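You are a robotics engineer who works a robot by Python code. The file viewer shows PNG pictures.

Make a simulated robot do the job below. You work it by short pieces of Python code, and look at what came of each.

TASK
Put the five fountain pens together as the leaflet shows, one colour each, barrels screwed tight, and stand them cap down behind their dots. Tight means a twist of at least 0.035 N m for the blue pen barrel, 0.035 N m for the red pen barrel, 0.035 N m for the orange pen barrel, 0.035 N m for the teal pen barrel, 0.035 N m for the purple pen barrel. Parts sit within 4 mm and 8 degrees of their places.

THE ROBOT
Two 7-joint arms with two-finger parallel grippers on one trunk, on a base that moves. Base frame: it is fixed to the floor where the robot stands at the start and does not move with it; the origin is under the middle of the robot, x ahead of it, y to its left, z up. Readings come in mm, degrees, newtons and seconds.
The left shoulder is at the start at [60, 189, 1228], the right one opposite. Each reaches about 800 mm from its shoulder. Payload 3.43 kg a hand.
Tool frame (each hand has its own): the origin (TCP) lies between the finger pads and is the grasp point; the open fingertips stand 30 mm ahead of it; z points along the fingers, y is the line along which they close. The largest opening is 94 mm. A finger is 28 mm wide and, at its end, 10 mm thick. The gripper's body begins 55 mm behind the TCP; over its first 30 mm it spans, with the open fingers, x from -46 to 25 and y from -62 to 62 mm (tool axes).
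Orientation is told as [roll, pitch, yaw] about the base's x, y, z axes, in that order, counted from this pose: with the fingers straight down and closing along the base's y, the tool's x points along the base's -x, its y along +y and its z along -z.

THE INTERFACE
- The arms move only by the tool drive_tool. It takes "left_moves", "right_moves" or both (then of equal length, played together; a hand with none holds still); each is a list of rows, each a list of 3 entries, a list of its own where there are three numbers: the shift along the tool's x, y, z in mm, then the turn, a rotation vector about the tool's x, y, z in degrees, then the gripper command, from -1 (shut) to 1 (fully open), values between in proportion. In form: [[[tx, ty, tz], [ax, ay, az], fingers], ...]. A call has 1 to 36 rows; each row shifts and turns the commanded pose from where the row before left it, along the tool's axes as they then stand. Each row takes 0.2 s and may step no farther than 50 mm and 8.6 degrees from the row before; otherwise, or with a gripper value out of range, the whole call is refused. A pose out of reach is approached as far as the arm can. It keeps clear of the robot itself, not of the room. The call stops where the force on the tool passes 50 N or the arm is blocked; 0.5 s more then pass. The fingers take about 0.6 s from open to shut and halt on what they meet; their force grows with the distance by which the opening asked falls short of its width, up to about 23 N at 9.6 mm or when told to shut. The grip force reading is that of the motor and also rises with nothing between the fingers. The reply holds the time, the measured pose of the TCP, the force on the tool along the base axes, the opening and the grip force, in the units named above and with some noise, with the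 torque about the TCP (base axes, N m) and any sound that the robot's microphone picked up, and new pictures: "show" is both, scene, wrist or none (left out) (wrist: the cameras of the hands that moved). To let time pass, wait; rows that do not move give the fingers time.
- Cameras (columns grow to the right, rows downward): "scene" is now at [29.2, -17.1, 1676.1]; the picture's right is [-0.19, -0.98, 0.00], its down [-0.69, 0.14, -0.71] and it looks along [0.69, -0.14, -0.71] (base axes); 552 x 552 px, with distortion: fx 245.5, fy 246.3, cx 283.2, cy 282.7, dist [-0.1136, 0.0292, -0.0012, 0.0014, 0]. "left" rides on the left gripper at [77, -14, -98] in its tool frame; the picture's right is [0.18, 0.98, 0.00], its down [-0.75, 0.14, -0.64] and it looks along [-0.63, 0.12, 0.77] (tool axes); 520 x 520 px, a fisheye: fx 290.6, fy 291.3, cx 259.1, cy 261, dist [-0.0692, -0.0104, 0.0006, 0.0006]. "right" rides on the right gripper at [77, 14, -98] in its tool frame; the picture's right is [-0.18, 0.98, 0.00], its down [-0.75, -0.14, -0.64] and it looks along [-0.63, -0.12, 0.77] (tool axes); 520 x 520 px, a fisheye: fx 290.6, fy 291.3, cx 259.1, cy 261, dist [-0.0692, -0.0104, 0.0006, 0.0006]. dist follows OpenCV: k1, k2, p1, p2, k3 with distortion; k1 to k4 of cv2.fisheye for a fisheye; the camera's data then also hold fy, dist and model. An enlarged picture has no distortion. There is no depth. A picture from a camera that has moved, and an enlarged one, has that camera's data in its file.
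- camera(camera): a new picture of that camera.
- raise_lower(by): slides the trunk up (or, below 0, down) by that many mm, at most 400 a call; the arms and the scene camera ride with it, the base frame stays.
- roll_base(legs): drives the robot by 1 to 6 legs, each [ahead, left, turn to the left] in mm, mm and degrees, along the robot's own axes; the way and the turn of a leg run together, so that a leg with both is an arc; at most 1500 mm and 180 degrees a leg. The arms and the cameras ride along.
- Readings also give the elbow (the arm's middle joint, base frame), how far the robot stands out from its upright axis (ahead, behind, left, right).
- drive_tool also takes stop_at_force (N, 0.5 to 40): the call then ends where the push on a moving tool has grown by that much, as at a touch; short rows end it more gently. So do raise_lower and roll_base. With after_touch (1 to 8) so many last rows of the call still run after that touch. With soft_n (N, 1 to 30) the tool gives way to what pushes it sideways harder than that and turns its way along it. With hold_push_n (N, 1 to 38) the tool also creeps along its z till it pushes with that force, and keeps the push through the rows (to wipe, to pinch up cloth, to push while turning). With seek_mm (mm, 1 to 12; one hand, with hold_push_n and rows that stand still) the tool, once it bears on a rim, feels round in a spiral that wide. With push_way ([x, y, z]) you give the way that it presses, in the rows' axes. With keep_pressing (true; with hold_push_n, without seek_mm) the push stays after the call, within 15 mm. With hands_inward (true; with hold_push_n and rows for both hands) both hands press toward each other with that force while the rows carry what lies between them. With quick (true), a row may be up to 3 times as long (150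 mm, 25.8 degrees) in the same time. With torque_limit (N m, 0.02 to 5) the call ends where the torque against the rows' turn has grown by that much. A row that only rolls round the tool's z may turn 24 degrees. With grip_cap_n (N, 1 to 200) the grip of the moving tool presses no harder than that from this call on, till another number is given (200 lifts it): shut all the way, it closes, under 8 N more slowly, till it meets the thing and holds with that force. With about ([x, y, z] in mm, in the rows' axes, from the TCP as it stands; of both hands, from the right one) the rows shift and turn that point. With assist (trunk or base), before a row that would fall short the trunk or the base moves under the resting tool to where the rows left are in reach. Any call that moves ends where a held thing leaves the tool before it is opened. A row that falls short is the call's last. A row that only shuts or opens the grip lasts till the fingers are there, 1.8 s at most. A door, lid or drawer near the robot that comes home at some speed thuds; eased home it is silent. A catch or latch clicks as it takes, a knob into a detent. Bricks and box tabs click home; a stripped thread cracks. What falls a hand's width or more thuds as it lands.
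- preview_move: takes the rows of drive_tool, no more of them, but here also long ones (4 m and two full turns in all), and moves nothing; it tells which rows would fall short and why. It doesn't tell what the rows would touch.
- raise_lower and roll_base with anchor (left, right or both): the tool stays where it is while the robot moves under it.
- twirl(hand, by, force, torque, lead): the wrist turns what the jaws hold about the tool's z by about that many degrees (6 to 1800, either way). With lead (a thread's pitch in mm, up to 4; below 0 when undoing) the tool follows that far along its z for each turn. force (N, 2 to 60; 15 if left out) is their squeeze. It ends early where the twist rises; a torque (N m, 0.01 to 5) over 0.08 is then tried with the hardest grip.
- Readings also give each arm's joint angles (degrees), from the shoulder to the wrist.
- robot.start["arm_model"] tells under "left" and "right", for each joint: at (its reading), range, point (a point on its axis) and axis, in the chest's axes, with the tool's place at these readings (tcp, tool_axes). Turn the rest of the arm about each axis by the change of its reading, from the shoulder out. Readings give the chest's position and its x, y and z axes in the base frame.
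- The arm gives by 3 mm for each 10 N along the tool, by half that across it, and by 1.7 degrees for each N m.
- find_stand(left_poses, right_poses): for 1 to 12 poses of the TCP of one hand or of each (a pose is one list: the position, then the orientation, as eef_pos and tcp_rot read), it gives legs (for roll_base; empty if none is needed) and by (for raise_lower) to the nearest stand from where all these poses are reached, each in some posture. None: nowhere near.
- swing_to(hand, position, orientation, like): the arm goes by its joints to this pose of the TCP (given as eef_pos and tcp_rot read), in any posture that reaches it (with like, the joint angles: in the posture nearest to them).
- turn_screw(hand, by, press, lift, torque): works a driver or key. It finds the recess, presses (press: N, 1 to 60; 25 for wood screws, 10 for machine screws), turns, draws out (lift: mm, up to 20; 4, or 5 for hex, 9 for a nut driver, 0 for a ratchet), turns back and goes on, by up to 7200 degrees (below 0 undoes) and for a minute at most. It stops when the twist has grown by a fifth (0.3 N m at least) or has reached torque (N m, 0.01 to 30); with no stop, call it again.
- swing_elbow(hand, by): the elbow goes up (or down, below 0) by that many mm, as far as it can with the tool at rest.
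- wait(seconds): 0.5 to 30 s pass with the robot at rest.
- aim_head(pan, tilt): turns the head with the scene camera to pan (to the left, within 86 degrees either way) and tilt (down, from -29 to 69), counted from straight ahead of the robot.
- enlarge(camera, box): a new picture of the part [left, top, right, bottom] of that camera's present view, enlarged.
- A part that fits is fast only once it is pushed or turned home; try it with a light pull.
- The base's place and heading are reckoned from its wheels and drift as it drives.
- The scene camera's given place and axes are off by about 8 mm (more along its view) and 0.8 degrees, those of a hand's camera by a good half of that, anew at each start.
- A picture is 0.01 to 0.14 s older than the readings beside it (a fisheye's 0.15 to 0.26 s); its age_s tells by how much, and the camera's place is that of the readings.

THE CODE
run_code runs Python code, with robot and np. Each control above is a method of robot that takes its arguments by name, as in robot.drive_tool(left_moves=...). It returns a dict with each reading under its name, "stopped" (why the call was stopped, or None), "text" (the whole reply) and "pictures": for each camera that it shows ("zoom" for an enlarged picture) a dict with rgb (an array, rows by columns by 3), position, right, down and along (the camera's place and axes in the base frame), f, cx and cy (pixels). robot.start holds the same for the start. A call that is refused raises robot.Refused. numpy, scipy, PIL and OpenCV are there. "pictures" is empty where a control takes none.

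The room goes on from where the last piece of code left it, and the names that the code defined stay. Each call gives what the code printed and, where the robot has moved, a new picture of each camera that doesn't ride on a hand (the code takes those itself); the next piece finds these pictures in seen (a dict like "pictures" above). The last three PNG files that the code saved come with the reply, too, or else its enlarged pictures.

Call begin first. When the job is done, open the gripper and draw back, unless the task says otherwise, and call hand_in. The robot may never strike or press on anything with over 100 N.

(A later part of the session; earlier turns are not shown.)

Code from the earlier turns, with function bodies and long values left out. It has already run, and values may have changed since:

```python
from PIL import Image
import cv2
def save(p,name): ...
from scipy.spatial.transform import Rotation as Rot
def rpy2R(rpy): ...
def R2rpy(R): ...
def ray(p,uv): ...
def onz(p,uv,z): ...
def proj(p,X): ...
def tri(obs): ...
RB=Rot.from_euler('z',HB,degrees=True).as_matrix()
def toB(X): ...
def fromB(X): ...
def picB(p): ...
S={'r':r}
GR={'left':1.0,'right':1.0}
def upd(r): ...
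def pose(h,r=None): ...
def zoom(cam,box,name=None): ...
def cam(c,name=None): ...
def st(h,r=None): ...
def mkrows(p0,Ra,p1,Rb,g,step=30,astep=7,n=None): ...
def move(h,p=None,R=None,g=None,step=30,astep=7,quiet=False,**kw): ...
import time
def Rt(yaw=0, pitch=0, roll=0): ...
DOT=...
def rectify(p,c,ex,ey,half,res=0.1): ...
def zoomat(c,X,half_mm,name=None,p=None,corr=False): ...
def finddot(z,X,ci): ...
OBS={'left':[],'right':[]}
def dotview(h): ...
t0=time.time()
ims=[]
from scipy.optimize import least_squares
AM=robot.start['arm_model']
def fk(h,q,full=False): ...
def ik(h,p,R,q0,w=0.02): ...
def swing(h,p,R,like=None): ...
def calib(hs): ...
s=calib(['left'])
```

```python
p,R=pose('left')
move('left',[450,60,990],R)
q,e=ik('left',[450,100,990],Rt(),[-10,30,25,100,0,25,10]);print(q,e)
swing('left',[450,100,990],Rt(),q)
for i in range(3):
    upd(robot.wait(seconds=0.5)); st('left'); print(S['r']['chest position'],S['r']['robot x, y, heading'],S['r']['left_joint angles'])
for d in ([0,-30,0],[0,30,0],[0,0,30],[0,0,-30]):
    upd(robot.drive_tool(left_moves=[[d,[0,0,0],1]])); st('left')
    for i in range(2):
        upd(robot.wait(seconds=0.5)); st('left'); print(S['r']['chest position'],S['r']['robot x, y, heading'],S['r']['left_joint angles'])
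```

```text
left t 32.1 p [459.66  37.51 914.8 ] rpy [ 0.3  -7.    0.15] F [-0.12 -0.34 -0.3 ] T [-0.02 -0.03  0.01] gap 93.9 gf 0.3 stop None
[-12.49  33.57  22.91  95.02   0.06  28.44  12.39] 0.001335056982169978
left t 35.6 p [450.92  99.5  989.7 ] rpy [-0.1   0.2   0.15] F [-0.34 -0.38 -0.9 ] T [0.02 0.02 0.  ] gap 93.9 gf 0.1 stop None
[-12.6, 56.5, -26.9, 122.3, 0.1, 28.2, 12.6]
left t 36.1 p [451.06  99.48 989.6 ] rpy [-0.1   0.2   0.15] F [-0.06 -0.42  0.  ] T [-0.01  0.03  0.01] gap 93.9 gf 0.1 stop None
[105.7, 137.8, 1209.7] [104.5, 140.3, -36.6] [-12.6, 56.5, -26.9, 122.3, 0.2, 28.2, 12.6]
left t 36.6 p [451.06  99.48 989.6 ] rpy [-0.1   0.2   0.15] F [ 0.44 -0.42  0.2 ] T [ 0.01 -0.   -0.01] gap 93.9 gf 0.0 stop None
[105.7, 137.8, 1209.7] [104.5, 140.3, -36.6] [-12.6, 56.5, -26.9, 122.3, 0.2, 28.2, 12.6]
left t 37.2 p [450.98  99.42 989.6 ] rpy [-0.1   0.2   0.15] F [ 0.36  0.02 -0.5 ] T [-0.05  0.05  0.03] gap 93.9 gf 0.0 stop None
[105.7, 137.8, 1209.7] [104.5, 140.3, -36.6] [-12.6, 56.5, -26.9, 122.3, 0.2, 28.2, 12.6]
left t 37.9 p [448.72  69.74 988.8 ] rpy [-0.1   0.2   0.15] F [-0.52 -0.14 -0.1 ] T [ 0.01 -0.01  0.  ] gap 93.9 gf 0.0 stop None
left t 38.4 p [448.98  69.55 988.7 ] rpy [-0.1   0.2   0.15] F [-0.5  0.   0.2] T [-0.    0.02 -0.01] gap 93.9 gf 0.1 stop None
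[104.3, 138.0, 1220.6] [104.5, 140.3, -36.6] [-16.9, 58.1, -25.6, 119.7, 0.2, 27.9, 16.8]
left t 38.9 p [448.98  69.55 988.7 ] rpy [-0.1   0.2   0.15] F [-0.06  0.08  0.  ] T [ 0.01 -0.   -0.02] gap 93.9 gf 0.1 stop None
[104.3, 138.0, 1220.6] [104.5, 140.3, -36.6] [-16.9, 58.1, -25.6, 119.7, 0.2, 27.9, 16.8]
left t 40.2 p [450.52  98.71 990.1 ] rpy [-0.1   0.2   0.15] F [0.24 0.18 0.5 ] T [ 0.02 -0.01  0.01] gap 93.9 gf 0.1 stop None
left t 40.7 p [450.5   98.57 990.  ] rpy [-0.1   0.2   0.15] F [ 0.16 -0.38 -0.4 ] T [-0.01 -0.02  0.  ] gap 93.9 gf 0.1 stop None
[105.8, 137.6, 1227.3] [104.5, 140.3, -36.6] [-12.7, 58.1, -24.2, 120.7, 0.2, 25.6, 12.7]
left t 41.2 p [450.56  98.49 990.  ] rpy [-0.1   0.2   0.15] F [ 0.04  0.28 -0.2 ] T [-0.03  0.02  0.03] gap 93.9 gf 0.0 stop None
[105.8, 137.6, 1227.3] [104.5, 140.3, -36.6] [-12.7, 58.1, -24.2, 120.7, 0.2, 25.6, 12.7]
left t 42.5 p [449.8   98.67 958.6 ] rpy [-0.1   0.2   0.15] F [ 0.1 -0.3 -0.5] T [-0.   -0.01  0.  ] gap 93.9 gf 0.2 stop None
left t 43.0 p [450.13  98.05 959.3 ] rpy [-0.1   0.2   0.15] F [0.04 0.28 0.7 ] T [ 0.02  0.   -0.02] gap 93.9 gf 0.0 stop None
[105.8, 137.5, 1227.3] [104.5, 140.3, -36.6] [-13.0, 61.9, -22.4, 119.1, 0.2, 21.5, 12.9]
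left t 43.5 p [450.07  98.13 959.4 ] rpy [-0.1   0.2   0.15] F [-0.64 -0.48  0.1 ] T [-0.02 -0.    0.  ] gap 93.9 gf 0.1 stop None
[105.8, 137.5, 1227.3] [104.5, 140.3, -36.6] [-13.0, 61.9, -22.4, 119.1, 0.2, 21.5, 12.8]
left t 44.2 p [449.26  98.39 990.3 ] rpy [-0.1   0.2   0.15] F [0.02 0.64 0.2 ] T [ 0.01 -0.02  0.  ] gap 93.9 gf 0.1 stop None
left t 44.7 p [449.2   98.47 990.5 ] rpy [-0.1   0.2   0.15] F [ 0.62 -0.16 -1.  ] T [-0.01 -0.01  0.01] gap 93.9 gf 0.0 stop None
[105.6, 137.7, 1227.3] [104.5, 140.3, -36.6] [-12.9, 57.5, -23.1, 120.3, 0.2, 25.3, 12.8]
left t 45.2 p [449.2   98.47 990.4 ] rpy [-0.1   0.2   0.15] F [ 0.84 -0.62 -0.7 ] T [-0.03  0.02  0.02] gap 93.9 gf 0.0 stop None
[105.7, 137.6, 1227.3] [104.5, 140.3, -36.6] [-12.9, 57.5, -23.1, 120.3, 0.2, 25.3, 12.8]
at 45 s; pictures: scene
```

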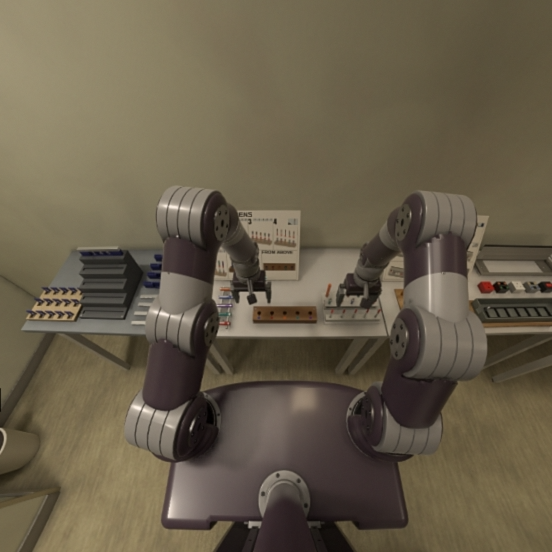

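```python
def settle(t=0.5): return upd(robot.wait(seconds=t))
def fine(h,p,R=None,tol=0.25,atol=0.3,n=5,quiet=False,gain=1.0):
    p=np.array(p,float)
    for i in range(n):
        p0,Ra=pose(h); Rb=Ra if R is None else R
        e=np.linalg.norm(p-p0); ea=np.linalg.norm(Rot.from_matrix(Ra.T@Rb).as_rotvec(degrees=True))
        if e<tol and ea<atol: break
        rows=mkrows(p0,Ra,p0+(p-p0)*gain,Rb,GR[h])+[[[0,0,0],[0,0,0],GR[h]]]*2
        r=upd(robot.drive_tool(**{h+'_moves':rows}))
        if r['stopped']: break
    if not quiet: print('fine',i,end=' '); st(h)
s=calib(['left']); DOT=s.x[:15].reshape(5,3).copy(); DOT0=DOT.copy()
CAL={'left':s.x[15:21].copy(),'right':np.zeros(6)}
def corr(p,h):
    q=dict(p); Rc=np.c_[p['right'],p['down'],p['along']]
    q['position']=p['position']+Rc@CAL[h][:3]; Rn=Rc@Rot.from_rotvec(CAL[h][3:],degrees=True).as_matrix()
    q['right'],q['down'],q['along']=Rn.T; q['raw']=(p['position'],Rc); q['tcp']=pose(h); q['h']=h
    return q
def zoom(c,box,name=None):
    p=robot.enlarge(camera=c,box=[int(round(b)) for b in box])['pictures']['zoom']
    if name: save(p,name)
    return picB(p) if c=='scene' else corr(picB(p),c)
def cam(c,name=None):
    p=robot.camera(camera=c)['pictures'][c]
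    if name: save(p,name)
    return picB(p) if c=='scene' else corr(picB(p),c)
def dotview(h):
    p=cam(h); ims=[]; out=[]
    for ci in range(5):
        z=zoomat(h,DOT[ci],16,p=p)
        im=np.zeros((221,221,3),np.uint8)
        if z is not None:
            P,im,q=finddot(z,DOT[ci],ci)
            if P is not None and 4.9<q[0]<5.8 and q[1]<0.14:
                o,d=ray(z,proj(z,P)[0]); Rc=np.c_[z['right'],z['down'],z['along']]
                OBS[h].append((ci,z['raw'][0],z['raw'][1],Rc.T@d,pose(h))); out.append((ci,np.round(P-DOT[ci],1)[:2].tolist(),round(float(q[0]),2)))
            else: im=im//2
        ims.append(im)
    print(out)
    return np.hstack(ims)
ims=[]
for p_,R_ in [([480,80,930],Rt()),([480,-20,930],Rt()),([490,20,870],Rt()),([440,20,960],Rt()),([460,30,900],Rt(-90)),([430,30,900],Rt(90))]:
    move('left',p_,R_,quiet=True); fine('left',p_,R_); settle(); print(S['r']['left_joint angles'])
    ims.append(dotview('left'))
s=calib(['left']); print(s.x[:15].reshape(5,3),s.x[15:]); print(np.std(s.fun)); print(s.fun[:-6].reshape(-1,3))
```

```text
fine 2 left t 48.1 p [480.11  79.94 930.2 ] rpy [ 0.1  -0.1  -0.15] F [0.02 0.14 0.2 ] T [ 0.01  0.04 -0.03] gap 93.9 gf 0.1 stop None
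[-14.6, 68.7, -21.3, 108.2, -0.4, 24.3, 14.7]
[(0, [1.8, 0.9], 5.29), (1, [1.8, 0.7], 5.26), (2, [1.6, 0.5], 5.33), (3, [1.6, 0.1], 5.28), (4, [1.9, -0.1], 5.28)]
fine 4 left t 53.5 p [479.41 -21.04 932.3 ] rpy [ 0.    0.1  -0.15] F [-0.84  0.62 -0.5 ] T [ 0.06  0.03 -0.01] gap 93.9 gf 0.1 stop None
[-26.4, 72.0, -21.2, 97.8, 0.1, 31.5, 26.1]
[(0, [1.5, 0.1], 5.31), (1, [1.5, -0.3], 5.29), (2, [1.4, -0.8], 5.35), (3, [1.4, -1.4], 5.32), (4, [1.8, -2.3], 5.32)]
fine 4 left t 58.6 p [491.36  19.94 871.6 ] rpy [ 0.3   0.   -0.25] F [-0.42  0.06 -0.5 ] T [ 0.01 -0.    0.01] gap 93.9 gf 0.1 stop None
[-21.4, 79.0, -18.2, 93.1, -0.4, 25.9, 21.6]
[(0, [0.4, -0.6], 5.23), (1, [0.5, -0.3], 5.22), (2, [0.4, 0.0], 5.27), (3, [0.5, 0.1], 5.24), (4, [0.9, 0.2], 5.23)]
fine 4 left t 63.9 p [440.92  21.14 959.8 ] rpy [-0.    0.1   0.35] F [ 0.06 -0.08  0.1 ] T [-0.03  0.   -0.01] gap 93.9 gf 0.0 stop None
[-23.8, 60.1, -16.5, 112.4, 0.1, 24.0, 23.9]
[(0, [-0.0, 1.5], 5.3), (1, [-0.0, 1.1], 5.28), (2, [-0.1, 0.7], 5.36), (3, [-0.1, 0.2], 5.32), (4, [0.2, -0.5], 5.3)]
fine 4 left t 70.8 p [460.7   30.57 899.7 ] rpy [ -0.2   -0.2  -89.55] F [-0.24 -0.18  0.8 ] T [0. 0. 0.] gap 93.9 gf 0.1 stop None
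[-21.3, 68.3, -11.7, 102.3, 0.6, 21.0, -69.0]
[(0, [-0.2, -0.5], 5.24), (1, [-0.2, -0.4], 5.23), (2, [-0.3, -0.4], 5.26), (3, [-0.2, -0.6], 5.26), (4, [0.4, -0.3], 5.25)]
fine 4 left t 80.6 p [428.92  30.29 902.  ] rpy [-0.1  -0.2  90.55] F [-0.02  0.36  0.6 ] T [-0.02  0.02  0.03] gap 93.9 gf 0.0 stop None
[-23.3, 61.6, -3.3, 106.1, -0.6, 15.5, 114.3]
[(0, [-0.8, -0.2], 5.31), (1, [-0.8, -0.6], 5.27), (2, [-0.9, -0.9], 5.32), (3, [-0.8, -1.1], 5.28)]
[[ 459.34   92.61  810.44]
 [ 458.89   42.89  810.47]
 [ 458.51   -6.94  810.43]
 [ 458.05  -56.78  810.38]
 [ 457.6  -106.79  810.42]] [-2.3  -2.6   3.99 -0.8  -0.63 -0.16]
0.34616610031662487
[[ 0.58  0.08 -0.15]
 [ 0.46  0.04 -0.03]
 [ 0.44 -0.04  0.04]
 [ 0.39 -0.09  0.09]
 [ 0.31 -0.1   0.12]
 [-0.03 -0.69  0.  ]
 [-0.23 -0.63 -0.08]
 [-0.36 -0.86 -0.38]
 [-0.52 -0.57 -0.51]
 [-0.17  0.59  0.  ]
 [-0.15  0.61  0.14]
 [ 0.03  0.55  0.28]
 [-0.05  0.2   0.2 ]
 [ 0.09  0.5   0.16]
 [ 0.22  0.29  0.04]
 [ 0.43  0.09  0.08]
 [ 0.05 -0.28 -0.11]
 [-0.01 -0.2  -0.06]
 [ 0.02 -0.11 -0.03]
 [ 0.07 -0.03  0.05]
 [ 0.04  0.02  0.08]
 [-0.24  0.53  0.24]
 [-0.36  0.42  0.15]
 [-0.38  0.4   0.05]
 [-0.35  0.32 -0.09]
 [-0.31  0.29 -0.19]
 [ 0.54 -0.72 -0.35]
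 [ 0.57 -0.73 -0.26]
 [ 0.58 -0.71 -0.14]
 [ 0.67 -0.72  0.02]
 [ 0.66 -0.71  0.16]
 [-0.06 -0.61 -0.15]
 [-0.03 -0.59 -0.2 ]
 [ 0.01 -0.54 -0.22]
 [ 0.19 -0.51 -0.21]
 [ 0.32 -0.52 -0.15]
 [-0.04  0.19  0.15]
 [-0.28  0.08  0.15]
 [-0.48  0.11  0.05]
 [-0.35  0.12 -0.04]
 [-0.24  0.1  -0.07]
 [-0.82  0.26  0.31]
 [-0.79  0.28  0.18]
 [-0.79  0.33  0.05]
 [-0.61  0.34 -0.02]
 [-0.5   0.36 -0.06]
 [ 0.29 -0.06 -0.11]
 [ 0.32  0.01 -0.03]
 [ 0.4   0.15  0.01]
 [ 0.47  0.21  0.02]
 [ 0.51  0.37 -0.  ]
 [ 0.06  0.19 -0.  ]
 [-0.01  0.51  0.12]
 [-0.22  0.75  0.38]
 [-0.25  0.57  0.54]]
at 81 s; pictures: scene, 175_zoom.png, 176_zoom.png, 177_zoom.png
```

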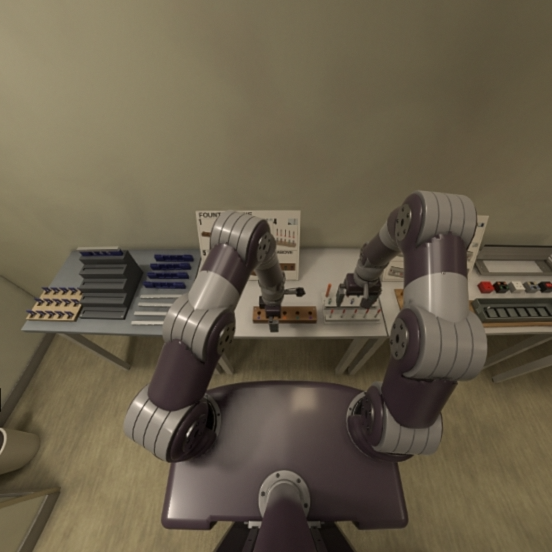

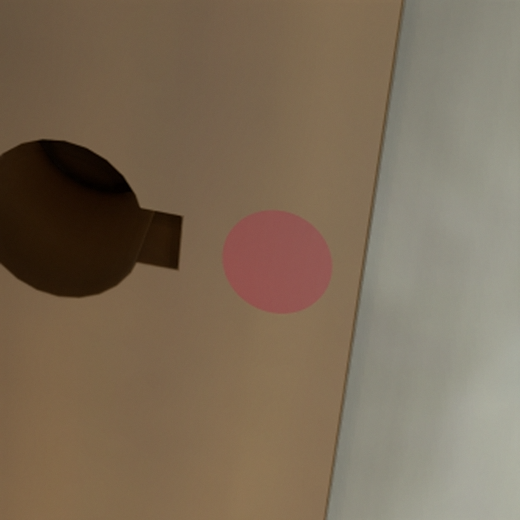

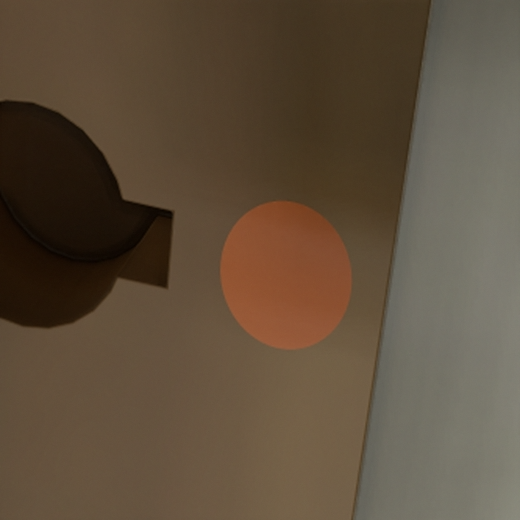

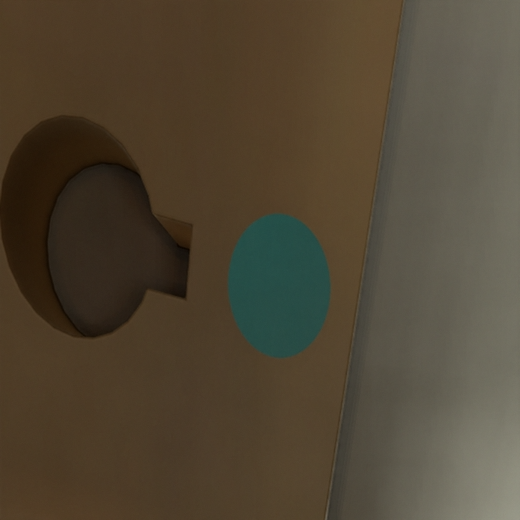

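```python
DOT=s.x[:15].reshape(5,3).copy(); CAL['left']=s.x[15:21].copy()
move('left',[470,45,890],Rt()); settle(); st('left')
def dotoff(h,ci=1):
    z=zoomat(h,DOT[ci],16); P,im,q=finddot(z,DOT[ci],ci); return P-DOT[ci]
Z=[[0,0,0],[0,0,0],1]
for d in [[0,0,0]]*2+[[0,0.5,0]]*5+[[0,-0.5,0]]*5+[[0.5,0,0]]*4+[[-0.5,0,0]]*4:
    upd(robot.drive_tool(left_moves=[[d,[0,0,0],1],Z,Z]))
    p,R=pose('left'); print(d,p,R2rpy(R),dotoff('left')[:2],S['r']['left_joint angles'],S['r']['chest position'])
save(cam('left'),'l.png')
```

```text
left t 84.2 p [469.39  43.36 889.7 ] rpy [-0.1  -0.1  -0.15] F [ 0.16  0.62 -0.2 ] T [ 0.03 -0.02 -0.02] gap 93.9 gf 0.0 stop None
left t 84.7 p [469.25  43.38 889.8 ] rpy [-0.1  -0.1  -0.05] F [ 0.84 -0.12 -0.3 ] T [ 0.    0.03 -0.04] gap 93.9 gf 0.0 stop None
[0, 0, 0] [469.17  43.32 889.8 ] [-0.1  -0.1  -0.05] [-0.8   0.52] [-19.3, 65.4, -2.6, 96.0, 0.2, 20.8, 18.9] [105.7, 137.3, 1227.3]
[0, 0, 0] [469.17  43.32 889.8 ] [-0.1  -0.1  -0.05] [-0.75  0.47] [-19.3, 65.4, -2.6, 96.0, 0.2, 20.8, 18.9] [105.7, 137.3, 1227.3]
[0, 0.5, 0] [469.72  45.6  890.6 ] [-0.2  -0.1  -0.05] [-1.16  1.54] [-19.2, 65.4, -2.6, 96.0, 0.2, 20.9, 18.8] [105.8, 137.3, 1227.3]
[0, 0.5, 0] [469.64  45.54 890.7 ] [-0.1  -0.2  -0.05] [-0.54  1.21] [-19.2, 65.4, -2.6, 96.0, 0.2, 20.9, 18.8] [105.7, 137.3, 1227.3]
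[0, 0.5, 0] [470.31  46.15 890.7 ] [-0.1  -0.2  -0.05] [0.07 2.2 ] [-19.1, 65.3, -2.6, 96.1, 0.2, 20.8, 18.7] [105.7, 137.3, 1227.3]
[0, 0.5, 0] [470.27  46.88 890.  ] [-0.1  -0.2  -0.05] [0.42 0.66] [-19.0, 65.3, -2.5, 96.2, 0.2, 20.8, 18.6] [105.7, 137.3, 1227.3]
[0, 0.5, 0] [470.27  46.88 890.1 ] [-0.1  -0.2  -0.05] [0.25 0.42] [-19.0, 65.3, -2.5, 96.2, 0.2, 20.8, 18.7] [105.7, 137.3, 1227.3]
[0, -0.5, 0] [470.27  46.88 890.1 ] [-0.1  -0.2  -0.05] [0.33 0.35] [-19.0, 65.3, -2.5, 96.2, 0.2, 20.8, 18.7] [105.7, 137.3, 1227.3]
[0, -0.5, 0] [470.27  46.88 890.1 ] [-0.1  -0.2  -0.05] [0.29 0.34] [-19.0, 65.3, -2.5, 96.1, 0.2, 20.8, 18.7] [105.7, 137.3, 1227.3]
[0, -0.5, 0] [469.32  45.8  890.9 ] [-0.1  -0.2  -0.05] [0.03 1.  ] [-19.2, 65.5, -2.6, 95.8, 0.2, 21.0, 18.8] [105.7, 137.3, 1227.3]
[0, -0.5, 0] [469.26  45.88 890.8 ] [-0.1  -0.2  -0.05] [0.25 0.93] [-19.2, 65.5, -2.6, 95.8, 0.2, 21.0, 18.8] [105.7, 137.3, 1227.3]
[0, -0.5, 0] [469.51  43.2  889.9 ] [-0.1  -0.2  -0.05] [ 0.11 -0.86] [-19.3, 65.5, -2.6, 95.8, 0.2, 21.0, 19.0] [105.7, 137.3, 1227.3]
[0.5, 0, 0] [468.75  43.88 890.7 ] [-0.1  -0.2  -0.05] [0.69 0.36] [-19.3, 65.3, -2.5, 96.1, 0.2, 20.8, 19.0] [105.7, 137.3, 1227.3]
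[0.5, 0, 0] [468.81  43.3  890.9 ] [-0.1  -0.2  -0.05] [0.87 0.25] [-19.4, 65.3, -2.5, 96.0, 0.2, 20.8, 19.1] [105.7, 137.3, 1227.3]
[0.5, 0, 0] [468.81  43.3  890.9 ] [-0.1  -0.2  -0.05] [0.81 0.27] [-19.4, 65.3, -2.5, 96.0, 0.2, 20.8, 19.1] [105.7, 137.3, 1227.3]
[0.5, 0, 0] [467.34  44.45 890.5 ] [-0.1  -0.2  -0.05] [-0.85  0.68] [-19.4, 65.2, -2.4, 96.3, 0.2, 20.6, 19.0] [105.7, 137.3, 1227.3]
[-0.5, 0, 0] [467.53  44.35 890.5 ] [-0.1  -0.2  -0.05] [-0.91  0.72] [-19.4, 65.2, -2.4, 96.3, 0.2, 20.6, 19.0] [105.7, 137.3, 1227.3]
[-0.5, 0, 0] [469.26  45.38 889.7 ] [-0.1  -0.2  -0.05] [0.01 0.8 ] [-19.3, 65.2, -2.4, 96.1, 0.2, 20.7, 18.9] [105.7, 137.3, 1227.3]
[-0.5, 0, 0] [470.53  43.33 890.7 ] [-0.1  -0.2  -0.05] [0.03 0.84] [-19.3, 65.3, -2.5, 95.9, 0.2, 21.0, 19.0] [105.7, 137.3, 1227.3]
[-0.5, 0, 0] [470.33  43.43 890.7 ] [-0.1  -0.2  -0.05] [-0.2   1.14] [-19.3, 65.3, -2.5, 95.9, 0.2, 21.0, 19.0] [105.7, 137.3, 1227.3]
at 99 s; pictures: scene, l.png
```

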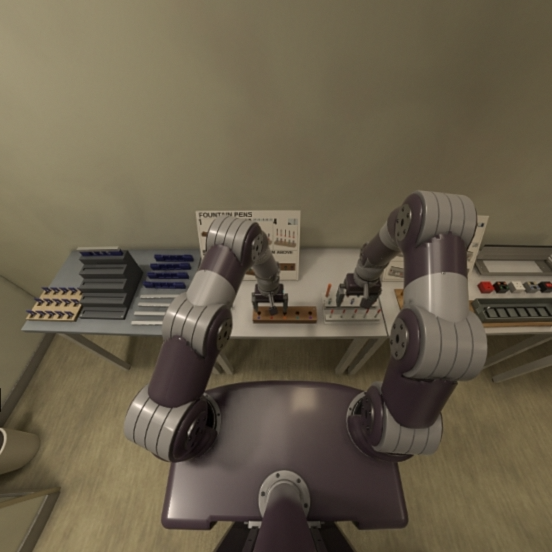

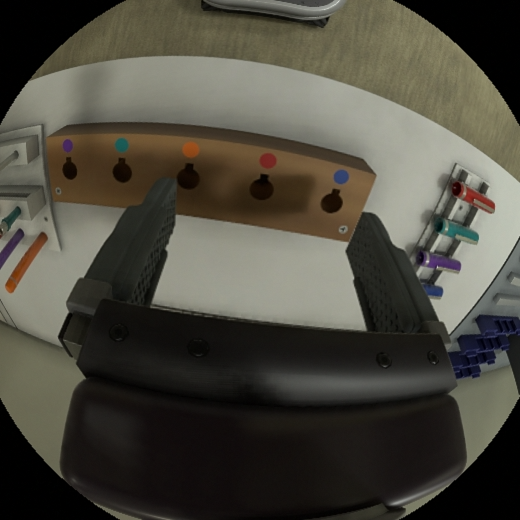

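```python
def rawdots(h):
    z=zoom(h,[150,120,370,260]); out=[]
    for ci in (0,1,2):
        P,im,q=finddot(z,DOT[ci],ci); out.append(proj(z,P)[0])
    return z,np.array(out)
zref,_=rawdots('left'); Rref=np.c_[zref['right'],zref['down'],zref['along']]
for d in [[0,0,0]]+[[0,0.5,0]]*5+[[0,-0.5,0]]*5+[[0.5,0,0]]*4+[[-0.5,0,0]]*4:
    upd(robot.drive_tool(left_moves=[[d,[0,0,0],1],Z,Z]))
    p,R=pose('left'); z,uv=rawdots('left')
    off=np.mean([onz(zref,u,810.4)-DOT[i] for i,u in enumerate(uv)],0)
    print(d,p,R.T@(z['raw'][0]-p),'true',-off[:2],'fk',fk('left',S['r']['left_joint angles'])[0])
save(cam('left'),'l.png')
```

```text
[0, 0, 0] [470.33  43.43 890.7 ] [ 77.56 -13.19 -98.55] true [ 0.22 -1.08] fk [469.42  44.48 891.07]
[0, 0.5, 0] [470.33  43.43 890.7 ] [ 77.48 -13.13 -98.55] true [ 0.26 -1.08] fk [469.42  44.48 891.07]
[0, 0.5, 0] [470.34  45.43 890.3 ] [ 77.35 -14.2  -98.59] true [ 0.2  -0.56] fk [469.27  45.33 890.85]
[0, 0.5, 0] [468.91  46.36 889.4 ] [ 75.69 -14.69 -97.51] true [-0.21  0.32] fk [469.53  46.04 890.35]
[0, 0.5, 0] [468.85  46.94 889.5 ] [ 75.77 -14.75 -97.51] true [-0.38  1.25] fk [469.62  46.79 890.87]
[0, 0.5, 0] [469.71  47.46 890.3 ] [ 77.84 -15.66 -98.11] true [-0.42  1.77] fk [468.22  47.27 890.14]
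[0, -0.5, 0] [469.71  47.46 890.4 ] [ 77.78 -15.74 -98.01] true [-0.38  1.74] fk [468.2   47.3  890.14]
[0, -0.5, 0] [471.21  46.95 890.1 ] [ 77.   -15.28 -95.91] true [-0.68  1.07] fk [469.77  45.96 890.04]
[0, -0.5, 0] [471.13  46.39 890.2 ] [ 77.08 -15.34 -95.81] true [0.33 0.23] fk [469.77  45.96 890.04]
[0, -0.5, 0] [469.66  45.68 889.  ] [ 77.19 -15.18 -99.21] true [ 0.35 -0.34] fk [469.91  45.1  890.27]
[0, -0.5, 0] [469.66  45.68 889.  ] [ 77.17 -15.04 -99.21] true [ 0.43 -0.55] fk [469.91  45.1  890.27]
[0.5, 0, 0] [468.87  44.22 889.5 ] [ 76.51 -13.42 -98.11] true [-0.77 -0.01] fk [468.37  44.85 889.84]
[0.5, 0, 0] [468.93  44.14 889.6 ] [ 76.49 -13.28 -98.01] true [-0.77 -0.57] fk [468.37  44.85 889.84]
[0.5, 0, 0] [469.69  43.46 889.8 ] [ 77.35 -13.3  -98.01] true [-0.75 -1.16] fk [467.78  44.25 889.84]
[0.5, 0, 0] [468.76  44.88 889.7 ] [ 77.67 -14.54 -97.31] true [-2.01 -0.61] fk [466.97  45.32 890.17]
[-0.5, 0, 0] [469.22  44.6  890.2 ] [ 76.43 -13.86 -98.11] true [-1.05 -0.96] fk [468.34  44.06 890.6 ]
[-0.5, 0, 0] [469.    45.06 890.3 ] [ 76.37 -13.67 -98.11] true [-0.74 -0.74] fk [467.86  45.02 890.37]
[-0.5, 0, 0] [469.    45.06 890.3 ] [ 76.35 -13.63 -98.13] true [-0.71 -0.77] fk [467.86  45.02 890.37]
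[-0.5, 0, 0] [470.36  44.57 890.  ] [ 77.29 -14.21 -98.34] true [ 0.09 -0.39] fk [469.34  44.51 889.77]
at 112 s; pictures: scene, l.png
```

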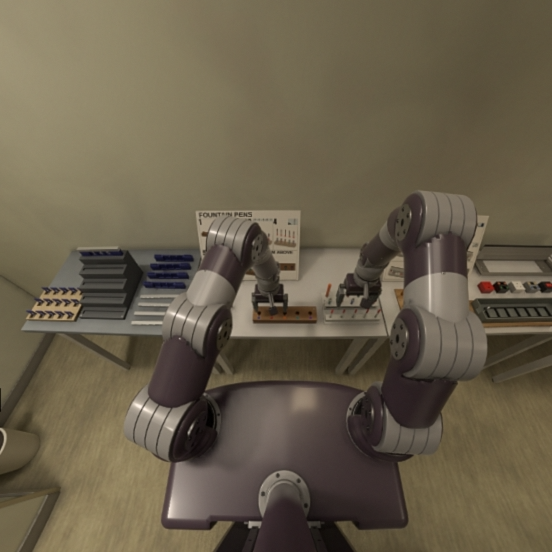

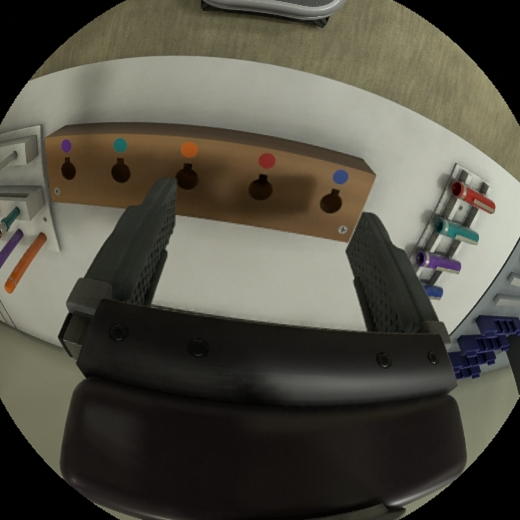

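```python
CMD={h:pose(h) for h in ('left','right')}
def sync(h): CMD[h]=pose(h)
def move(h,p=None,R=None,g=None,step=30,astep=7,quiet=False,hold=0,n=None,**kw):
    p0,Ra=CMD[h]
    p=p0 if p is None else np.array(p,float); R=Ra if R is None else R
    if g is not None: GR[h]=g
    rows=mkrows(p0,Ra,p,R,GR[h],step,astep,n)+[[[0,0,0],[0,0,0],float(GR[h])]]*hold
    for i in range(0,len(rows),36):
        r=upd(robot.drive_tool(**{h+'_moves':rows[i:i+36]},**kw))
        if r['stopped']: break
    pm,Rm=pose(h); ea=np.linalg.norm(Rot.from_matrix(Rm.T@R).as_rotvec(degrees=True))
    if r['stopped'] or np.linalg.norm(pm-p)>5 or ea>2.5:
        sync(h); print('RESYNC err',pm-p,round(ea,1),r[h+'_joint angles'])
    else: CMD[h]=(p,R)
    if not quiet or r['stopped']: st(h)
    return r
def rel(h,d,**kw): return move(h,CMD[h][0]+np.array(d,float),**kw)
_swing=swing
def swing(h,p,R,like=None):
    r=_swing(h,p,R,like); CMD[h]=(np.array(p,float),R); return r
move('left',[450,240,960],Rt())
ims=[]
for p_,R_ in [([450,-40,960],Rt()),([480,-70,900],Rt()),([480,30,900],Rt()),([490,-20,870],Rt()),([470,-30,890],Rt(-45)),([440,-20,900],Rt(-90)),([470,-30,890],Rt(45)),([460,-30,900],Rt(90)),([450,-20,940],Rt(90)),([440,-20,890],Rt(0,20))]:
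    move('right',p_,R_,hold=3); print(S['r']['right_joint angles'])
    ims.append(dotview('right'))
s=calib(['left','right']); print(s.x[:15].reshape(5,3),s.x[15:]); print(np.std(s.fun))
save(cam('right'),'r.png')
```

```text
left t 114.4 p [450.57 241.03 957.8 ] rpy [-0.2  -0.1  -0.05] F [ 0.98 -0.15 -0.8 ] T [ 0.02 -0.02  0.01] gap 93.9 gf 0.1 stop None
right t 117.3 p [450.4  -37.32 960.1 ] rpy [0.   0.1  0.15] F [ 0.42 -0.06  0.1 ] T [-0.01 -0.01  0.  ] gap 93.8 gf 0.0 stop None
[-21.4, 40.3, 23.6, 88.0, 0.0, 28.0, 21.4]
[(2, [-0.9, 4.8], 5.5), (3, [-1.1, 3.2], 5.46), (4, [-1.0, 1.8], 5.52)]
right t 118.6 p [480.25 -67.84 900.2 ] rpy [ 0.1   0.   -0.45] F [-0.32  0.26 -0.7 ] T [ 0.01  0.01 -0.01] gap 93.8 gf 0.0 stop None
[-16.3, 51.4, 23.6, 79.2, -0.1, 25.7, 16.8]
[]
right t 120.1 p [480.13  32.4  899.4 ] rpy [ 0.    0.   -0.45] F [ 0.1 -0.3 -0.2] T [-0.02  0.02  0.04] gap 93.8 gf 0.2 stop None
[-27.9, 58.0, 19.1, 70.0, -0.2, 32.8, 28.5]
[(1, [-0.6, 4.0], 5.46), (3, [-0.7, 0.5], 5.51), (4, [-0.9, -0.7], 5.51)]
right t 121.2 p [490.65 -17.06 869.9 ] rpy [ 0.1   0.   -0.45] F [-0.24  0.32 -0.1 ] T [ 0.02  0.02 -0.01] gap 93.8 gf 0.0 stop None
[-21.8, 60.5, 21.0, 69.7, -0.1, 28.7, 22.3]
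[]
right t 123.3 p [469.59 -28.94 889.5 ] rpy [ -0.2   -0.1  -45.45] F [-0.54  0.22  0.5 ] T [-0.02 -0.04 -0.02] gap 93.8 gf 0.1 stop None
[-21.6, 53.2, 24.0, 76.8, -0.4, 25.9, 67.4]
[(1, [3.1, 4.6], 5.51), (3, [3.0, 0.3], 5.52), (4, [3.1, -1.4], 5.52)]
right t 125.4 p [441.66 -16.29 901.1 ] rpy [  0.3   -0.1  -90.35] F [ 0.34  0.38 -0.6 ] T [ 0.    0.03 -0.03] gap 93.8 gf 0.0 stop None
[-24.5, 47.7, 27.0, 82.7, -0.6, 22.5, 115.5]
[(3, [3.8, -2.1], 5.53), (4, [4.0, -3.7], 5.54)]
right t 130.1 p [471.32 -26.91 889.  ] rpy [-0.1   0.2  44.75] F [ 0.72 -0.46 -0.4 ] T [0.03 0.01 0.02] gap 93.8 gf 0.0 stop None
[-21.7, 53.0, 24.9, 75.8, -0.5, 26.3, -22.6]
[]
right t 132.2 p [459.77 -27.63 899.9 ] rpy [ 0.1  -0.1  89.85] F [0.22 0.04 0.3 ] T [ 0.01 -0.01 -0.01] gap 93.8 gf 0.0 stop None
[-22.0, 49.7, 26.3, 78.9, 0.1, 24.9, -68.0]
[(0, [-2.9, 4.4], 5.45), (1, [-2.7, 2.9], 5.4), (3, [-3.0, -0.5], 5.51)]
right t 133.3 p [451.95 -16.74 940.3 ] rpy [ 0.1  -0.1  89.85] F [ 0.7  0.4 -0.5] T [-0.01  0.02  0.  ] gap 93.8 gf 0.0 stop None
[-23.7, 42.7, 26.1, 83.7, 0.1, 27.4, -66.1]
[(0, [-3.8, 0.6], 5.41), (1, [-3.5, -0.6], 5.39), (3, [-3.5, -3.2], 5.51), (4, [-3.2, -4.8], 5.59)]
right t 136.8 p [441.68 -16.15 890.5 ] rpy [-0.3  19.9  -0.25] F [-0.38 -0.16 -0.1 ] T [0.02 0.03 0.02] gap 93.8 gf 0.0 stop None
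[-21.0, 62.8, 18.2, 65.6, 8.8, 52.3, 14.7]
[(2, [2.2, 2.9], 5.55), (3, [2.1, 1.0], 5.52)]
[[ 459.08   92.62  810.55]
 [ 458.89   42.9   810.21]
 [ 458.58   -7.08  810.37]
 [ 458.43  -57.12  810.05]
 [ 458.31 -107.5   810.05]] [-2.3  -2.55  3.69 -0.81 -0.57 -0.34 -1.27 -6.73  6.52 -1.3  -0.38 -0.65]
0.33996421466679877
at 137 s; pictures: scene, r.png
```

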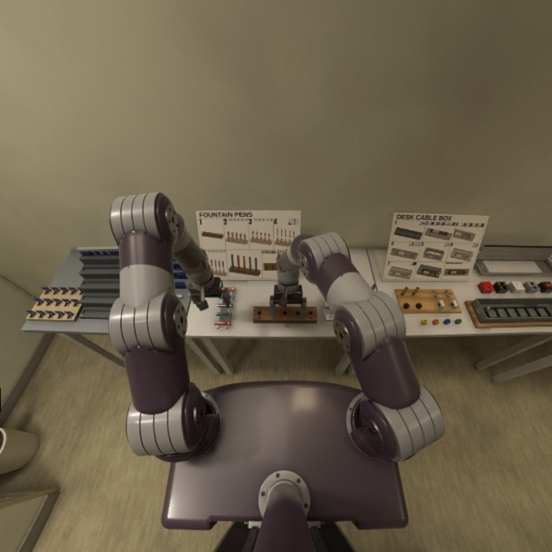

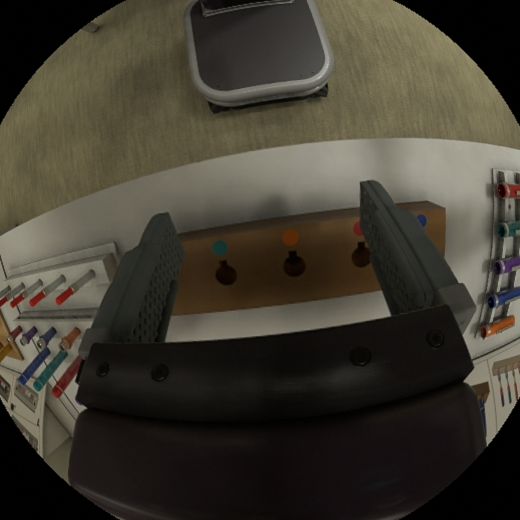

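```python
DOT=s.x[:15].reshape(5,3).copy(); CAL['left']=s.x[15:21].copy(); CAL['right']=s.x[21:27].copy()
def blend(h,a=0.3):
    p,R=CMD[h]; pm,Rm=pose(h)
    CMD[h]=(p+a*(pm-p),R@Rot.from_rotvec(a*Rot.from_matrix(R.T@Rm).as_rotvec()).as_matrix())
def go(h,p=None,R=None,a=0.3,hold=3,**kw):
    r=move(h,p,R,hold=hold,**kw); blend(h,a); return r
blend('right',0.8); blend('left',0.7)
for p_,R_ in [([450,-40,960],Rt()),([480,-70,900],Rt()),([480,30,900],Rt()),([490,-20,870],Rt()),([490,-30,890],Rt(-45)),([465,-20,900],Rt(-90)),([460,-50,930],Rt(-90)),([470,-30,890],Rt(45)),([460,-30,900],Rt(90)),([450,-20,940],Rt(90)),([490,-20,900],Rt(0,-12)),([470,-20,1000],Rt())]:
    go('right',p_,R_); 
    dotview('right')
s=calib(['left','right']); print(s.x[:15].reshape(5,3),s.x[15:]); print(np.std(s.fun))
save(cam('right'),'r.png')
```

```text
right t 138.1 p [450.1  -41.27 958.7 ] rpy [ 0.2   0.1  -0.25] F [-0.24 -0.18  0.4 ] T [ 0.02 -0.04  0.  ] gap 93.8 gf 0.1 stop None
[(0, [-0.6, -0.6], 5.36), (1, [-0.2, -0.4], 5.34), (2, [0.1, -0.3], 5.42), (3, [0.3, -0.3], 5.4), (4, [0.5, -0.4], 5.46)]
right t 139.4 p [479.73 -70.84 900.4 ] rpy [ 0.1  -0.1  -0.05] F [-0.08 -0.06  1.1 ] T [-0.04  0.02 -0.01] gap 93.8 gf 0.0 stop None
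[(0, [-2.3, -1.8], 5.28), (1, [-1.8, -0.6], 5.29), (2, [-1.4, 0.1], 5.35), (3, [-1.1, 0.6], 5.39), (4, [-0.9, 1.1], 5.4)]
right t 140.9 p [478.99  28.57 900.5 ] rpy [ 0.   -0.1  -0.15] F [ 0.48 -0.64 -0.3 ] T [-0.02 -0.01 -0.04] gap 93.8 gf 0.1 stop None
[(0, [-0.1, 0.8], 5.36), (1, [0.3, 0.9], 5.34), (2, [0.6, 1.0], 5.39), (3, [0.8, 0.7], 5.44), (4, [0.9, 0.6], 5.47)]
right t 142.0 p [487.56 -19.6  869.4 ] rpy [ 0.1  -0.1  -0.15] F [-0.02 -0.14 -0.8 ] T [-0.03  0.    0.02] gap 93.8 gf 0.1 stop None
[(0, [-1.8, -0.5], 5.29), (1, [-1.3, 0.4], 5.3), (2, [-0.9, 0.8], 5.36), (3, [-0.6, 1.0], 5.41), (4, [-0.4, 1.1], 5.42)]
right t 144.1 p [489.3  -30.51 890.2 ] rpy [ -0.1    0.   -44.95] F [ 0.54 -0.72 -0.8 ] T [ 0.02 -0.04  0.01] gap 93.8 gf 0.0 stop None
[(1, [0.4, -0.2], 5.33), (2, [0.6, -0.2], 5.36), (3, [0.8, -0.6], 5.43)]
right t 146.2 p [465.14 -19.92 900.3 ] rpy [  0.     0.1  -90.05] F [ 0.28 -0.54 -0.2 ] T [0. 0. 0.] gap 93.8 gf 0.2 stop None
[(1, [0.3, -1.1], 5.38), (2, [0.6, -1.1], 5.45), (3, [0.5, -1.5], 5.43), (4, [0.4, -1.7], 5.47)]
right t 147.3 p [461.73 -50.08 928.5 ] rpy [  0.     0.1  -89.95] F [ 0.32 -0.26  0.4 ] T [-0.01 -0.02 -0.04] gap 93.8 gf 0.0 stop None
[(1, [1.2, 0.7], 5.36), (2, [1.4, 0.8], 5.39), (3, [1.5, 0.7], 5.38), (4, [1.5, 0.5], 5.48)]
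right t 152.0 p [471.6  -30.81 889.5 ] rpy [-0.1   0.1  45.15] F [-0.83 -1.24  0.3 ] T [ 0.01 -0.   -0.01] gap 93.8 gf 0.0 stop None
[(2, [-2.5, -2.1], 5.33), (3, [-2.5, -1.6], 5.38), (4, [-2.5, -0.8], 5.38)]
right t 154.1 p [460.41 -28.65 898.9 ] rpy [ 0.    0.1  90.15] F [-0.24  0.32 -0.2 ] T [ 0.02 -0.01  0.01] gap 93.8 gf 0.1 stop None
[(0, [-1.0, -0.5], 5.41), (1, [-1.0, -1.1], 5.36), (2, [-0.9, -1.6], 5.35), (3, [-1.3, -1.5], 5.38), (4, [-1.5, -1.0], 5.41)]
right t 155.3 p [452.16 -19.7  939.  ] rpy [ 0.1  -0.1  90.05] F [-1.    0.01 -0.8 ] T [-0.02  0.01  0.03] gap 93.8 gf 0.1 stop None
[(0, [-0.7, -1.6], 5.37), (1, [-0.6, -1.9], 5.34), (2, [-0.5, -2.0], 5.35), (3, [-0.7, -1.7], 5.35), (4, [-0.7, -1.1], 5.39)]
right t 158.5 p [489.37 -20.37 902.1 ] rpy [ -0.   -11.9   -0.05] F [ 0.66  0.12 -0.2 ] T [-0.02  0.03  0.01] gap 93.8 gf 0.0 stop None
[(0, [-0.6, -1.8], 5.32), (1, [-0.3, -1.2], 5.32), (2, [-0.0, -1.0], 5.38), (3, [0.1, -1.0], 5.41), (4, [0.3, -1.1], 5.49)]
right t 160.0 p [470.34 -20.05 999.7 ] rpy [-0.1   0.1   0.05] F [-0.08 -0.06  0.4 ] T [-0.02 -0.01  0.02] gap 93.8 gf 0.0 stop None
[(0, [0.5, -2.4], 5.34), (1, [0.7, -2.2], 5.33), (2, [1.0, -2.0], 5.4), (3, [1.1, -2.0], 5.41), (4, [1.2, -1.9], 5.45)]
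[[ 459.48   92.76  810.12]
 [ 459.14   42.63  810.1 ]
 [ 458.76   -7.63  809.76]
 [ 458.29  -57.78  809.99]
 [ 457.9  -108.22  809.77]] [-2.4  -2.42  3.09 -0.82 -0.66 -0.24 -3.57 -3.9   6.57 -0.67 -0.07 -0.05]
0.4811543788437528
at 160 s; pictures: scene, r.png
```

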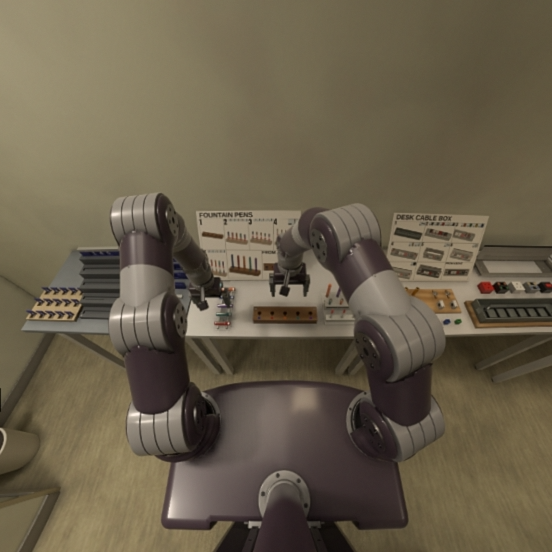

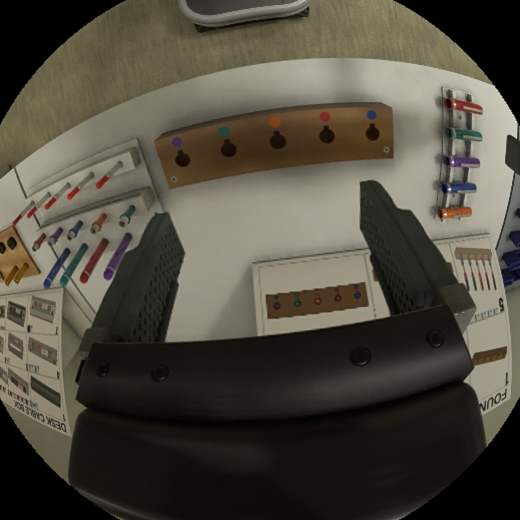

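```python
CAMOFF={'left':np.array([77,-14,-98.]),'right':np.array([77,14,-98.])}
views=[]
for h in OBS:
    cur=None
    for o in OBS[h]:
        if cur is None or np.linalg.norm(o[4][0]-cur['tcp'][0])>0.01:
            cur={'h':h,'tcp':o[4],'o':o[1],'Rc':o[2],'obs':[]}; views.append(cur)
        cur['obs'].append((o[0],o[3]))
print(len(views))
print(np.array([v['tcp'][1].T@(v['o']-v['tcp'][0])-CAMOFF[v['h']] for v in views]).std(0),np.array([v['tcp'][1].T@(v['o']-v['tcp'][0])-CAMOFF[v['h']] for v in views]).mean(0))
RCT={h:np.mean([v['tcp'][1].T@v['Rc'] for v in views if v['h']==h],0) for h in OBS}
print(RCT, np.std([Rot.from_matrix(RCT[v['h']].T@v['tcp'][1].T@v['Rc']).as_rotvec(degrees=True) for v in views],0))
def f(x):
    c=x[:3]; a=np.radians(x[3]); pitch=x[4]
    D=np.array([c+(2-i)*pitch*np.array([np.sin(a),np.cos(a),0]) for i in range(5)])
    res=[]
    for j,v in enumerate(views):
        k=0 if v['h']=='left' else 1
        dt=x[5+6*k:8+6*k]; dR=Rot.from_rotvec(x[8+6*k:11+6*k],degrees=True).as_matrix()
        n=x[17+6*j:23+6*j]
        o=0.5*(v['o']+v['tcp'][0]+v['tcp'][1]@CAMOFF[v['h']])+n[:3]; Rc=Rot.from_rotvec(n[3:],degrees=True).as_matrix()@v['Rc']
        for ci,dc in v['obs']:
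            oo=o+Rc@dt; d=Rc@dR@dc; w=D[ci]-oo
            res+=list(Rc.T@(w-d*(w@d))/0.1)
        res+=list(n[:3]/0.4)+list(n[3:]/0.07)
    return np.array(res)
s2=least_squares(f,np.r_[458.7,-7.5,810,0.4,50,s.x[15:],np.zeros(6*len(views))])
print(s2.x[:5],s2.x[5:11],s2.x[11:17],np.std(s2.fun))
print(s2.x[17:].reshape(-1,6))
print(np.sqrt(np.diag(np.linalg.inv(s2.jac.T@s2.jac)))[:17])
```

```text
31
[0.8  1.11 0.98] [-0.23  0.09  0.02]
{'left': array([[ 0.18, -0.75, -0.63],
       [ 0.98,  0.14,  0.12],
       [ 0.  , -0.64,  0.77]]), 'right': array([[-0.18, -0.75, -0.63],
       [ 0.98, -0.14, -0.12],
       [ 0.  , -0.64,  0.77]])} [0.07 0.07 0.09]
[458.51  -7.48 810.69   0.48  50.03] [-4.01 -2.13  3.33 -0.73 -0.35 -0.04] [-2.7  -3.49  6.53 -0.63 -0.18 -0.08] 0.5146805213572072
[[ 0.22  0.04 -0.09  0.   -0.02  0.03]
 [-0.01 -0.7  -0.14 -0.07  0.    0.03]
 [-0.28  0.1   0.12  0.    0.03 -0.06]
 [ 0.15 -0.16  0.32 -0.01 -0.02 -0.04]
 [ 0.07  0.07 -0.28 -0.04  0.01  0.04]
 [-0.16  0.3   0.48  0.02 -0.01 -0.05]
 [-0.18 -0.01 -0.02 -0.    0.02  0.05]
 [-0.04  0.11 -0.43  0.01  0.02  0.01]
 [ 0.16 -0.33  0.05  0.01 -0.02 -0.02]
 [ 0.21 -0.53  0.26 -0.07 -0.04 -0.01]
 [ 0.48  0.14  0.37 -0.03 -0.05  0.03]
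 [-0.1   0.11 -0.66 -0.04  0.02 -0.01]
 [ 0.25  0.09 -0.4   0.03 -0.02  0.01]
 [-0.02  0.02  0.47 -0.05 -0.01  0.05]
 [ 0.03  0.31  0.16  0.04 -0.01 -0.04]
 [ 0.11 -0.08 -0.14  0.02 -0.01 -0.02]
 [-0.1  -0.53 -0.14 -0.06  0.01  0.08]
 [-0.53 -0.16  0.25  0.02  0.06 -0.02]
 [-0.12 -0.2   0.11 -0.02  0.01 -0.01]
 [ 0.23 -0.57 -0.12 -0.07 -0.02 -0.01]
 [ 0.05 -0.54  0.22 -0.   -0.01 -0.1 ]
 [-0.41  0.28  0.04 -0.01  0.04 -0.01]
 [ 0.28 -0.29  0.09  0.01 -0.03 -0.08]
 [ 0.05  0.25 -0.33  0.04 -0.   -0.02]
 [ 0.2   0.42 -0.04  0.04 -0.02 -0.03]
 [-0.72 -0.28  0.1  -0.03  0.08 -0.07]
 [ 0.13  0.67  0.16  0.06 -0.02  0.05]
 [ 0.52  0.14  0.2   0.01 -0.05  0.13]
 [-0.08  0.74  0.35  0.11  0.01  0.05]
 [-0.05  0.4  -0.95  0.03  0.04  0.01]
 [-0.34  0.18 -0.03  0.03  0.05  0.05]]
[0.11 0.11 0.85 0.12 0.1  0.28 0.61 0.63 0.08 0.1  0.09 0.26 0.56 0.65 0.06 0.09 0.1 ]
at 160 s; pictures: none, as the robot has not moved
```

```python
CAL['left']=s2.x[5:11].copy(); CAL['right']=s2.x[11:17].copy()
a=np.radians(s2.x[3]); SY=np.array([np.sin(a),np.cos(a),0]); SX=np.array([np.cos(a),-np.sin(a),0]); EZ=np.array([0,0,1.])
DOT=np.array([s2.x[:3]+(2-i)*50*SY for i in range(5)]); print(DOT); ZT=DOT[0,2]
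def corr(p,h):
    q=dict(p); Rc=np.c_[p['right'],p['down'],p['along']]; tp=pose(h)
    o=0.5*(p['position']+tp[0]+tp[1]@CAMOFF[h])
    q['position']=o+Rc@CAL[h][:3]; Rn=Rc@Rot.from_rotvec(CAL[h][3:],degrees=True).as_matrix()
    q['right'],q['down'],q['along']=Rn.T; q['raw']=(p['position'],Rc); q['tcp']=tp; q['h']=h
    return q
def grid(im,res,half,stepmm=5,col=(255,255,0)):
    im=np.ascontiguousarray(im); hx,hy=(half,half) if np.isscalar(half) else half
    for v in np.arange(-(hx//stepmm)*stepmm,hx+1e-6,stepmm):
        u=int(round((v+hx)/res)); cv2.line(im,(u,0),(u,8),col,1); cv2.putText(im,'%g'%v,(u-8,20),0,0.35,col,1)
        for w in np.arange(-(hy//stepmm)*stepmm,hy+1e-6,stepmm): cv2.circle(im,(u,int(round((w+hy)/res))),1,col,-1)
    for w in np.arange(-(hy//stepmm)*stepmm,hy+1e-6,stepmm):
        u=int(round((w+hy)/res)); cv2.line(im,(0,u),(8,u),col,1); cv2.putText(im,'%g'%w,(10,u+4),0,0.35,col,1)
    return im
def bright(im,g=0.6): return (255*(im/255.)**g).astype(np.uint8)
go('right',[520,-20,880],Rt())
z=zoomat('right',DOT[2]+10*SX,24,'z1.png')
P,_,q=finddot(z,DOT[2],2); print(P-DOT[2],q)
im,G=rectify(z,P+10*SX,-SY,-SX,20,0.05); Image.fromarray(grid(bright(im),0.05,20)).save('z2.png')
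save(cam('right'),'r.png')
```

```text
[[ 459.35   92.52  810.69]
 [ 458.93   42.52  810.69]
 [ 458.51   -7.48  810.69]
 [ 458.1   -57.48  810.69]
 [ 457.68 -107.48  810.69]]
right t 161.7 p [517.11 -20.35 879.5 ] rpy [-0.1   0.1   0.05] F [-1.1   0.31 -0.1 ] T [ 0.02 -0.01 -0.04] gap 93.8 gf 0.0 stop None
[-0.33  0.76  0.  ] (np.float64(5.375862497670856), np.float64(0.09056886988008603))
at 162 s; pictures: scene, z1.png, z2.png, r.png
```

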